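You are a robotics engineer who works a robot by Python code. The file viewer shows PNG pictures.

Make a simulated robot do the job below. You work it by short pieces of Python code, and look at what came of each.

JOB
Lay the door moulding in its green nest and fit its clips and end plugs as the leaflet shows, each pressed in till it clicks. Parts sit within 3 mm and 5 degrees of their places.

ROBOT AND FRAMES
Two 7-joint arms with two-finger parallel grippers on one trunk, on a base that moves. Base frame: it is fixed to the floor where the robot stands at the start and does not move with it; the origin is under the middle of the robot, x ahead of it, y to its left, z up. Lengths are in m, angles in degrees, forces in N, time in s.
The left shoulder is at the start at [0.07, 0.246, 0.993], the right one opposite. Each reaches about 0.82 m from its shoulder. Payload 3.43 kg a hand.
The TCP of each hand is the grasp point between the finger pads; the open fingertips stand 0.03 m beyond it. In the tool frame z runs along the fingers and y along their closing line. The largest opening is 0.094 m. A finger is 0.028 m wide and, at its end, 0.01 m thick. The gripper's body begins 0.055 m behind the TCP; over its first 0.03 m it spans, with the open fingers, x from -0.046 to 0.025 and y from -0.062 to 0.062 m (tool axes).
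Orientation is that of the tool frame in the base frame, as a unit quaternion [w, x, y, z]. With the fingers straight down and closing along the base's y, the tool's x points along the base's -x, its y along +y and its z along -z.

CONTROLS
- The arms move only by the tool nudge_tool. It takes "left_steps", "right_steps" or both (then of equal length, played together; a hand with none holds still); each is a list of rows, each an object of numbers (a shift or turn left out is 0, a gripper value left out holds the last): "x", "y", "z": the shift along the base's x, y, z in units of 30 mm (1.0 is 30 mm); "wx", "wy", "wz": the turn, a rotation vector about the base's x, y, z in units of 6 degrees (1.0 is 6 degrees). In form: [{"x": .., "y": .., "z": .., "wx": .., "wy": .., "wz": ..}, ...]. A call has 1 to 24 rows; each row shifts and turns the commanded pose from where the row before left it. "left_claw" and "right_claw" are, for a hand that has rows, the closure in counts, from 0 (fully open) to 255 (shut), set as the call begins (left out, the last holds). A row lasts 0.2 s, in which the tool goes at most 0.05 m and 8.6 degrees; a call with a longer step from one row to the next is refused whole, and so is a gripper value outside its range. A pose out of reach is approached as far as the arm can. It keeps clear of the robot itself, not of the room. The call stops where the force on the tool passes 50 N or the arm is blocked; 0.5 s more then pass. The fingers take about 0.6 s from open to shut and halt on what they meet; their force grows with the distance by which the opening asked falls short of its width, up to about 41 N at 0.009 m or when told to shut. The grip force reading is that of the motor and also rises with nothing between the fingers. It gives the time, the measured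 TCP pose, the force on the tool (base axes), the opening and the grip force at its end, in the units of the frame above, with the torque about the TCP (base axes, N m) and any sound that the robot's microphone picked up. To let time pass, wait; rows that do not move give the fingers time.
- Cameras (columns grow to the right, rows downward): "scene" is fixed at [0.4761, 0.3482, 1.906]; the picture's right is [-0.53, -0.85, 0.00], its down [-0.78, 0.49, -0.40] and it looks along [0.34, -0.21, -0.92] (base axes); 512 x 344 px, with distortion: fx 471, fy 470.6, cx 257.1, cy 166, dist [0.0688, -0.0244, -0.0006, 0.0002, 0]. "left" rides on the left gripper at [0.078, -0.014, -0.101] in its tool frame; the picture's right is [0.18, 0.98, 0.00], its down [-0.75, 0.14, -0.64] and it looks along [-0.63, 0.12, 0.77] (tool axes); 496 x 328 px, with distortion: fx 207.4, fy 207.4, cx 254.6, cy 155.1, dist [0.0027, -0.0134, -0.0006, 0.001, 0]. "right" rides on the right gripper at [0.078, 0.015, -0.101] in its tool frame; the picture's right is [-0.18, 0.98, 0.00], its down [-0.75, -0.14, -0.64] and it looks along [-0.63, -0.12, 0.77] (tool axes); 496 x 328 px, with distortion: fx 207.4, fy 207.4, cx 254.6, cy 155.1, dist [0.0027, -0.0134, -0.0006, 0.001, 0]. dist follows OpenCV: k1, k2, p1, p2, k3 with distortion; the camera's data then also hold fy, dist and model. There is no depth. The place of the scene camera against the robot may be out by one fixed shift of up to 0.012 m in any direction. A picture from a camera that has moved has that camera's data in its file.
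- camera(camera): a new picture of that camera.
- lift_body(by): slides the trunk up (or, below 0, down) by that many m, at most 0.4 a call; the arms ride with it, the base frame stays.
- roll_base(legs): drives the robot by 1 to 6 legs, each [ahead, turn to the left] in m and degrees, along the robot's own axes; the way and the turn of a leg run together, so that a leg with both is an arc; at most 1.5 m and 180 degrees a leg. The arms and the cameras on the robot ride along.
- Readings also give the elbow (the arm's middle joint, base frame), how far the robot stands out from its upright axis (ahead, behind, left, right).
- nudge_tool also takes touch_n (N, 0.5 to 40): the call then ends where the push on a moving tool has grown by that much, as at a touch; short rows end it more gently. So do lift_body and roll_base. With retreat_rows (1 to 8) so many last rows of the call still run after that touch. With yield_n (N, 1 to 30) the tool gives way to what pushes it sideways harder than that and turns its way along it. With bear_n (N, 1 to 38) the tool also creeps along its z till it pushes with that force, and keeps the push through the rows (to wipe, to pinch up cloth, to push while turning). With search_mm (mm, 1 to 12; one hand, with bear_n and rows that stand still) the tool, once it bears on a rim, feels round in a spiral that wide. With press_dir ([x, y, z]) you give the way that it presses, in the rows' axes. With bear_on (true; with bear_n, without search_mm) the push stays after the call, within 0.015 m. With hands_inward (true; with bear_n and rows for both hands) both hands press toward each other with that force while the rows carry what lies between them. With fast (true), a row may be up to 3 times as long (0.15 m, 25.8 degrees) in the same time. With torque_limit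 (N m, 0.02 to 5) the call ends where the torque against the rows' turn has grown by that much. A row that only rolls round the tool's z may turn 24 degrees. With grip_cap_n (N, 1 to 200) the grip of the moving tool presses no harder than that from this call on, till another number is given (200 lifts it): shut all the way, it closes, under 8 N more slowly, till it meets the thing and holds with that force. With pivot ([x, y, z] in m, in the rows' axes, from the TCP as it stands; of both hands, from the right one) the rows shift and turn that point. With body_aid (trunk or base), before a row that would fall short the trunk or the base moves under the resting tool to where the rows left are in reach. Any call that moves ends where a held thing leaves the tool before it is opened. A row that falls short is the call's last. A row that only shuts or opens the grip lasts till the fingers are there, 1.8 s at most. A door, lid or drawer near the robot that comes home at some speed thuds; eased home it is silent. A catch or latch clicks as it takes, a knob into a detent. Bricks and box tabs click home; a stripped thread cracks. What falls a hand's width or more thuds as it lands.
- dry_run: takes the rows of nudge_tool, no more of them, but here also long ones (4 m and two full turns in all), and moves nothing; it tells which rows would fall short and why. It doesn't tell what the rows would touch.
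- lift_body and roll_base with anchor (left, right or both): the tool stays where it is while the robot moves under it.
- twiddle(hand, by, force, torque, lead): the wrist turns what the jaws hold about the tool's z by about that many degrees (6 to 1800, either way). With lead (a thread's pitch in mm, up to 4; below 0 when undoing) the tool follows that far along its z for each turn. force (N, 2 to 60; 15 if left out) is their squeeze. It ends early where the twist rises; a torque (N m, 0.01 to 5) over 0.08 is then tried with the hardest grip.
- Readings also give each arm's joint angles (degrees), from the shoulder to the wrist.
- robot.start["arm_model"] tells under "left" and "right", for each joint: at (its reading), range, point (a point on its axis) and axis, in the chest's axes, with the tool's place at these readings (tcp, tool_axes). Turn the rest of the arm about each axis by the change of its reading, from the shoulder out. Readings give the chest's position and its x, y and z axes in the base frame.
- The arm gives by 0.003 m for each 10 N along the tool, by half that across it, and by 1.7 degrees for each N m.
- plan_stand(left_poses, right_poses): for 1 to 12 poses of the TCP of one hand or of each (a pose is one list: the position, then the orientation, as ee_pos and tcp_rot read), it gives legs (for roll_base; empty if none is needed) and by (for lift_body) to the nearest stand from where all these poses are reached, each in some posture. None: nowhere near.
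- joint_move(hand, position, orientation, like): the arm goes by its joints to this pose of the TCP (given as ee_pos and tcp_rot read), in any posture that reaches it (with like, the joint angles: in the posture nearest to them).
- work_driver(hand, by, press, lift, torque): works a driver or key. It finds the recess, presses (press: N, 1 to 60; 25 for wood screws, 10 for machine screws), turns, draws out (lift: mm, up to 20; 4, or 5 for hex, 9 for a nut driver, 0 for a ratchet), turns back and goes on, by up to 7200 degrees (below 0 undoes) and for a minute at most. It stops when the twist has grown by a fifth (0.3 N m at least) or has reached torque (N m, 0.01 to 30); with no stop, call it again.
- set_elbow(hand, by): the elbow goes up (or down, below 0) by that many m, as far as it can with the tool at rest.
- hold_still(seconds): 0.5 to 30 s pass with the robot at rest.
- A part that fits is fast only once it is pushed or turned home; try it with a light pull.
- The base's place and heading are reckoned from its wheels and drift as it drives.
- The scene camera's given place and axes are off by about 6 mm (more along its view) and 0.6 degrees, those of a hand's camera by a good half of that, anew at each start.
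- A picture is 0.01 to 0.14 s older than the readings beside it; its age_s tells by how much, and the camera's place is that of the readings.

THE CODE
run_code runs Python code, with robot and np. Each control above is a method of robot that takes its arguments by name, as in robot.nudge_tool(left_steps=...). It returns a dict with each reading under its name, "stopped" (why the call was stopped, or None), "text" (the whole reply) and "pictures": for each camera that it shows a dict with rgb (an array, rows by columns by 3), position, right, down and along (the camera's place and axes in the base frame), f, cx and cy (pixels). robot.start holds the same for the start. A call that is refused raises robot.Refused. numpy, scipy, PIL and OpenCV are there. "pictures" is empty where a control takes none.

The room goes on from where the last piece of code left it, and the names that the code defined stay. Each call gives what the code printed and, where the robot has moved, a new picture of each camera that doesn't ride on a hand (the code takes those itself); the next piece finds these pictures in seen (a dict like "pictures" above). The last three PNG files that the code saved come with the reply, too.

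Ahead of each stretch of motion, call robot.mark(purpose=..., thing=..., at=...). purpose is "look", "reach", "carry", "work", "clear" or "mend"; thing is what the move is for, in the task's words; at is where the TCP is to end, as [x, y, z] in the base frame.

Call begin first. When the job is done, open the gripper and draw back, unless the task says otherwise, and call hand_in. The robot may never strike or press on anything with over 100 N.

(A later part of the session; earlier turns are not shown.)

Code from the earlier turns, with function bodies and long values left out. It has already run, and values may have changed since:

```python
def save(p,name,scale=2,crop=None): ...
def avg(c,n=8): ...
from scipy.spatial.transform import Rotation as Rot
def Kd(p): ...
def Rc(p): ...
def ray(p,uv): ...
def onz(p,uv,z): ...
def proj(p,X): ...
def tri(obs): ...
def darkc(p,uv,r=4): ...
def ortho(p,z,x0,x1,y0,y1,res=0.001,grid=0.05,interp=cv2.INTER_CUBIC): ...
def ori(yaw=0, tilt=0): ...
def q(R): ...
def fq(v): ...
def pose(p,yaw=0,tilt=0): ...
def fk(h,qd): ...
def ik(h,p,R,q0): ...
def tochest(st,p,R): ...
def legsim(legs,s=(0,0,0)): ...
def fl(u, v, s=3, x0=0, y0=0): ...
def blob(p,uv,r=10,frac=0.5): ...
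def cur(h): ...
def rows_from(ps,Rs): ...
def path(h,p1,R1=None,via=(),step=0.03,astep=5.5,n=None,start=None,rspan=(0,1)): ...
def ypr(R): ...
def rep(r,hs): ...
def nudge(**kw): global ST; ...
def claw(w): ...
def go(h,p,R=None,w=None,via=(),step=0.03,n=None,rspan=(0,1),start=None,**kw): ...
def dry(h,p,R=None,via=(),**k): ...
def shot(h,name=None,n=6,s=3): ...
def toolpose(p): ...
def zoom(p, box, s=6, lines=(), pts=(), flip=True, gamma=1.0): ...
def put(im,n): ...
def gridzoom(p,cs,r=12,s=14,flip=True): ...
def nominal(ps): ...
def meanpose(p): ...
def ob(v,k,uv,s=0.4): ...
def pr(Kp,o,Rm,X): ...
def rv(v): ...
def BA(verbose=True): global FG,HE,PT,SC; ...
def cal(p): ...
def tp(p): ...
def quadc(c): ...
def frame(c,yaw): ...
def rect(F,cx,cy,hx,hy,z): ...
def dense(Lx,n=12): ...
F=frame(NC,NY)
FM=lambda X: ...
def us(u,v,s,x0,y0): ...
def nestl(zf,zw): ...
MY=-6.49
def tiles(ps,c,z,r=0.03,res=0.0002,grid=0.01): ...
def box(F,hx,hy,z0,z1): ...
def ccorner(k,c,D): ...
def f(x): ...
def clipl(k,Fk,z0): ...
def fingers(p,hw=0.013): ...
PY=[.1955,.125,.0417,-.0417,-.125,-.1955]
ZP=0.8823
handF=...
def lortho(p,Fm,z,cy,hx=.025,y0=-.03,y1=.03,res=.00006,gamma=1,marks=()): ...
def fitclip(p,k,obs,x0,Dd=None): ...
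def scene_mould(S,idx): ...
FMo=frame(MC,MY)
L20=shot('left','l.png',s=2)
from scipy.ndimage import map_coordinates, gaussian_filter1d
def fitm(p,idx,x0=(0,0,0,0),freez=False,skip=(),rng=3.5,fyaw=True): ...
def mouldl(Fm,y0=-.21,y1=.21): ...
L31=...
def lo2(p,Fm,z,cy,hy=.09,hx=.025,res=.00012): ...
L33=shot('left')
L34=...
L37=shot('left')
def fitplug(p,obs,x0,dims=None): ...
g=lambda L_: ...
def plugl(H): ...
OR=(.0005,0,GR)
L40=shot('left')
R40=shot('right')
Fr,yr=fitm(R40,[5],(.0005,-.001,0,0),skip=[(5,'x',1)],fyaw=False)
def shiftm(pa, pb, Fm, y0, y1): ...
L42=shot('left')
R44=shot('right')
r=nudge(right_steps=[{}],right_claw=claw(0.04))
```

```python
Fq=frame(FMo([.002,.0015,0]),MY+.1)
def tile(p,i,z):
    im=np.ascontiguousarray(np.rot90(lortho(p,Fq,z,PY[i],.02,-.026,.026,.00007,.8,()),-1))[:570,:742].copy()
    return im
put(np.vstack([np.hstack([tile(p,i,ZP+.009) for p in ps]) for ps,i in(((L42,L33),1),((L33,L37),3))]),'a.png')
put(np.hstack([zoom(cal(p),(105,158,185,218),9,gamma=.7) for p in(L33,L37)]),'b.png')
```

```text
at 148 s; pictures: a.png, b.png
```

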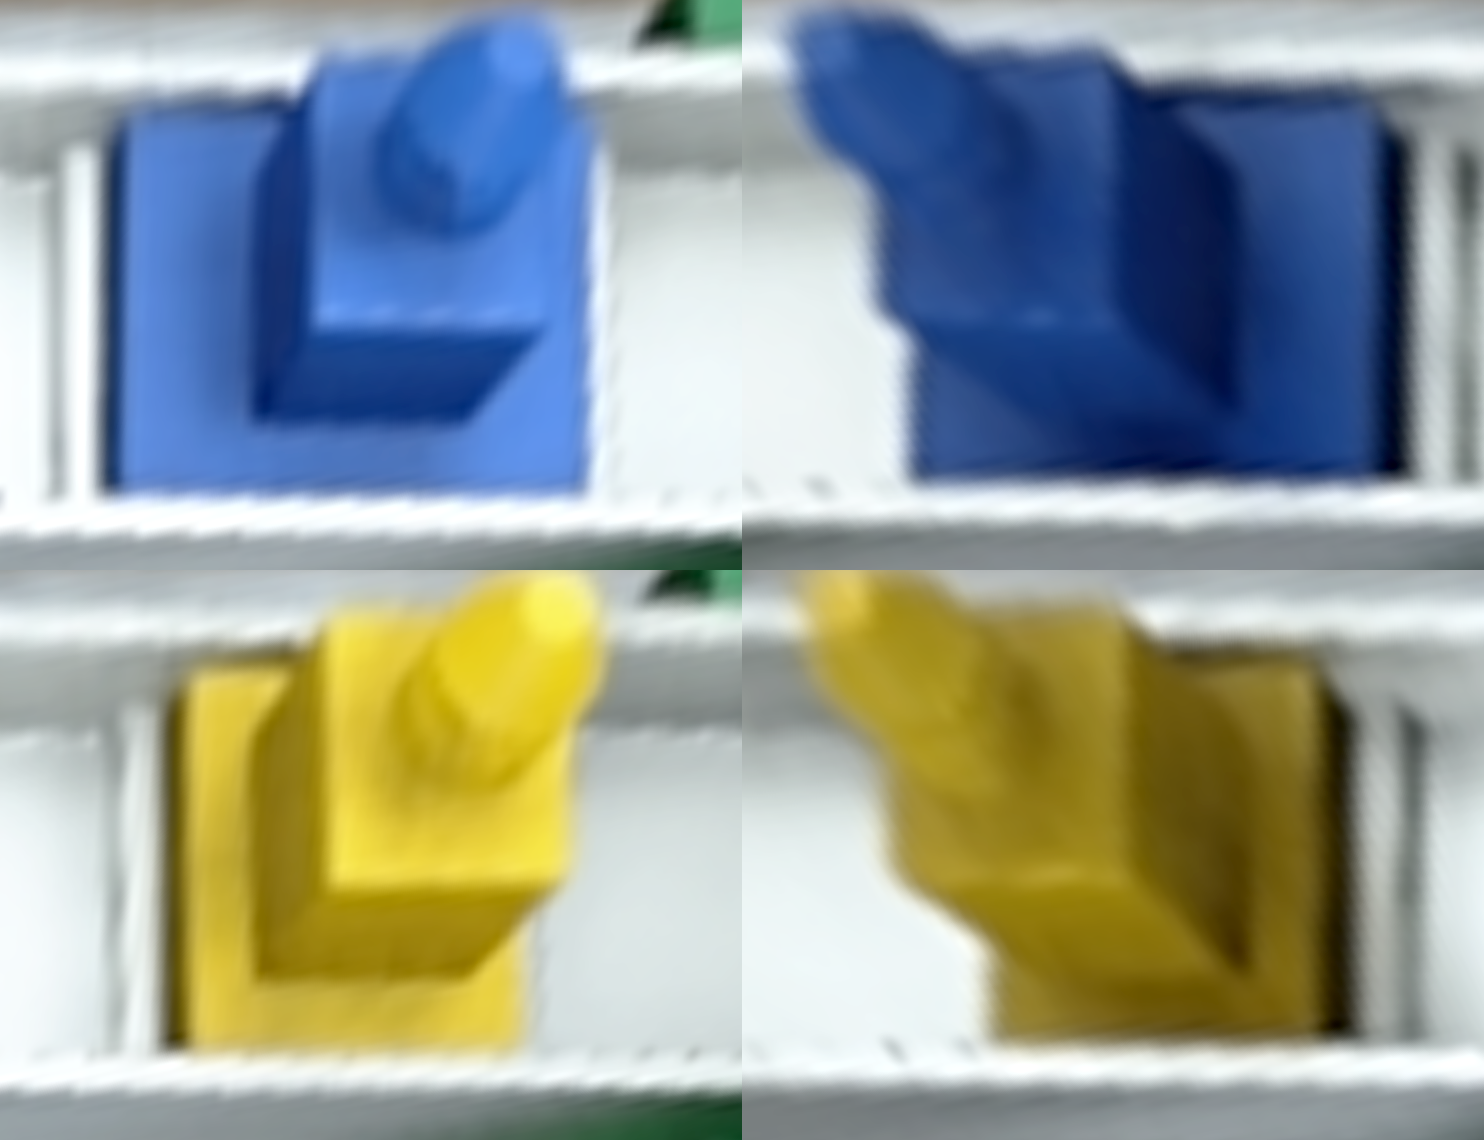

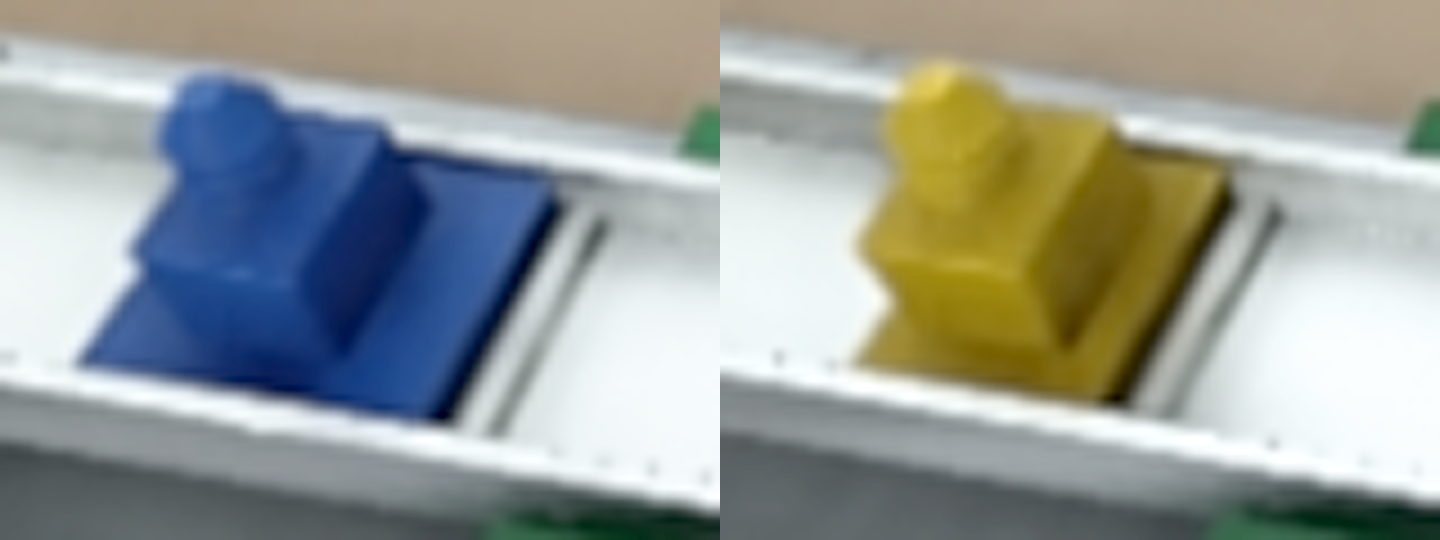

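```python
def tile2(p,i): return tile(p,i,ZP+.009)[:,130:630]
put(np.vstack([np.hstack([tile2(p,i) for p,i in row]) for row in(((L31,1),(L31,3),(L31,4)),((L40,1),(L40,2),(R40,4)))]),'a.png')
def depth(p,i):
    c=cal(p);o=Rot.from_euler('z',-(MY+.1),degrees=True).apply(c['position']-Fq([0,PY[i],0]))
    yc=PY[i]-o[1]*.0107/(o[2]-ZP-.0197)
    im=lortho(p,Fq,ZP+.009,yc,.022,-.004,.004,.00005).astype(float).mean(2).mean(0);xs=.022-np.arange(len(im))*.00005
    d=gaussian_filter1d(im,6,order=1);m=(xs<-.001)&(xs>-.007);xb=xs[m][d[m].argmin()]
    im=lortho(p,Fq,ZP+.009,PY[i],.022,-.008,.008,.00005).astype(float).min(2).mean(0);d=gaussian_filter1d(im,6,order=1);m=(xs<-.012)&(xs>-.017);xw=xs[m][d[m].argmax()]
    return round((xb-xw)*1e3,2)
for n,p,i in[('blueA',L31,1),('yelB',L31,3),('blueB loose',L31,4),('blueA',L40,1),('yelA',L40,2),('blueB latched',R40,4),('yelB',R40,3),('blueA',L20,1)]:print(n,depth(p,i))
for n,p,i in[('yelA',L34,2),('yelB',L34,3),('blueB loose',L34,4)]:print('L34',n,depth(p,i))
```

```text
blueA 9.95
yelB 10.2
blueB loose 11.05
blueA 10.15
yelA 10.5
blueB latched 9.6
yelB 9.85
blueA 10.3
L34 yelA 10.75
L34 yelB 10.15
L34 blueB loose 10.4
at 148 s; pictures: a.png
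```

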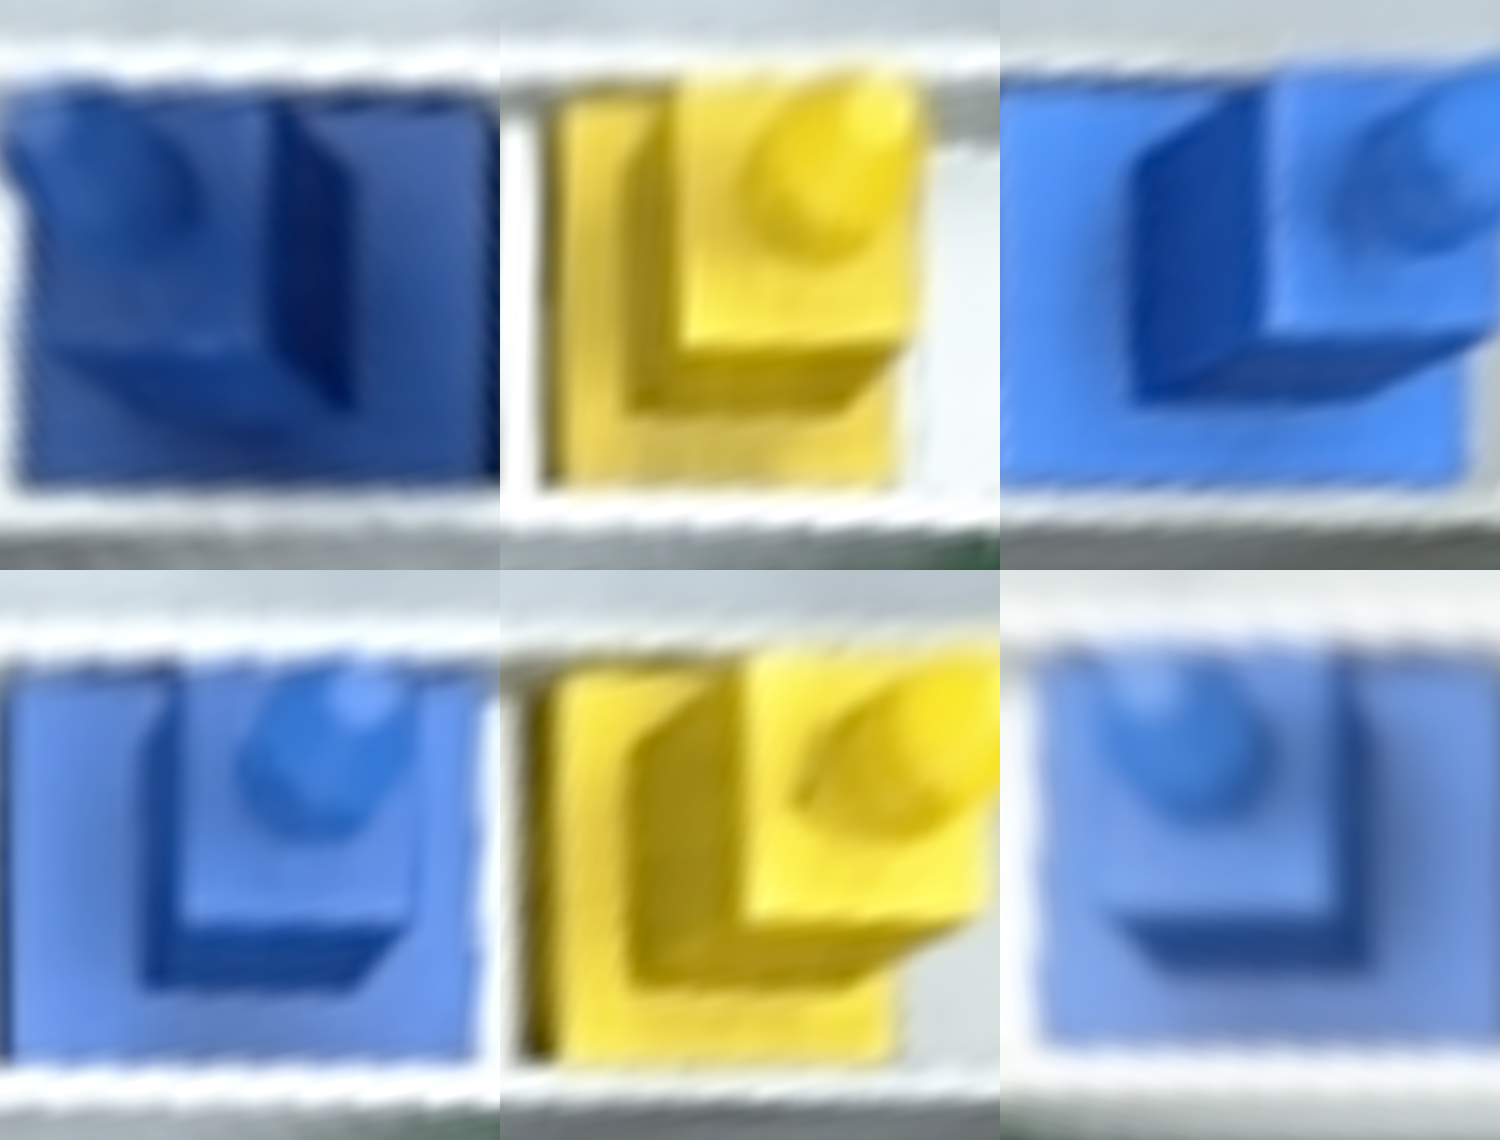

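```python
r=robot.hold_still(seconds=0.5);rep(r,['left','right'])
```

```text
t 148.8 stopped: None chest [0.3607, 0.2526, 1.0933]
left [0.8359, 0.4277, 1.0594] [-6.42  0.13  0.22] F [-0.1, -0.4, 0.3] M [0.01, 0.03, 0.0] w 0.0397 0.1 q [121.3, 99.0, 91.2, 128.7, 1.4, -163.7, 132.9]
right [0.7409, -0.0014, 1.0684] [-14.82  -0.24  -0.08] F [0.6, -0.5, 0.0] M [-0.02, -0.01, -0.03] w 0.0397 0.1 q [124.7, 19.9, 76.7, 91.9, 87.6, 107.8, -163.2]
  >> left_mean force: [-0.36, 0.14, -0.51]
  >> right_mean force: [-0.1, -0.38, -0.07]
at 149 s; pictures: scene
```

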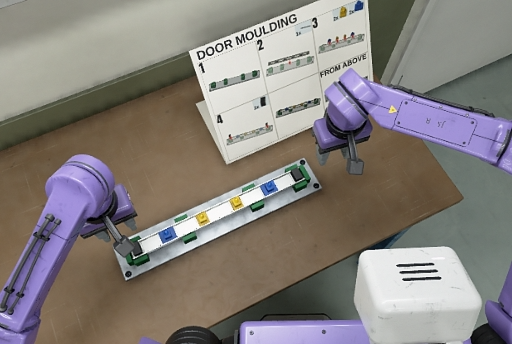

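Request:
hand_in()

```text
Handed in.
```

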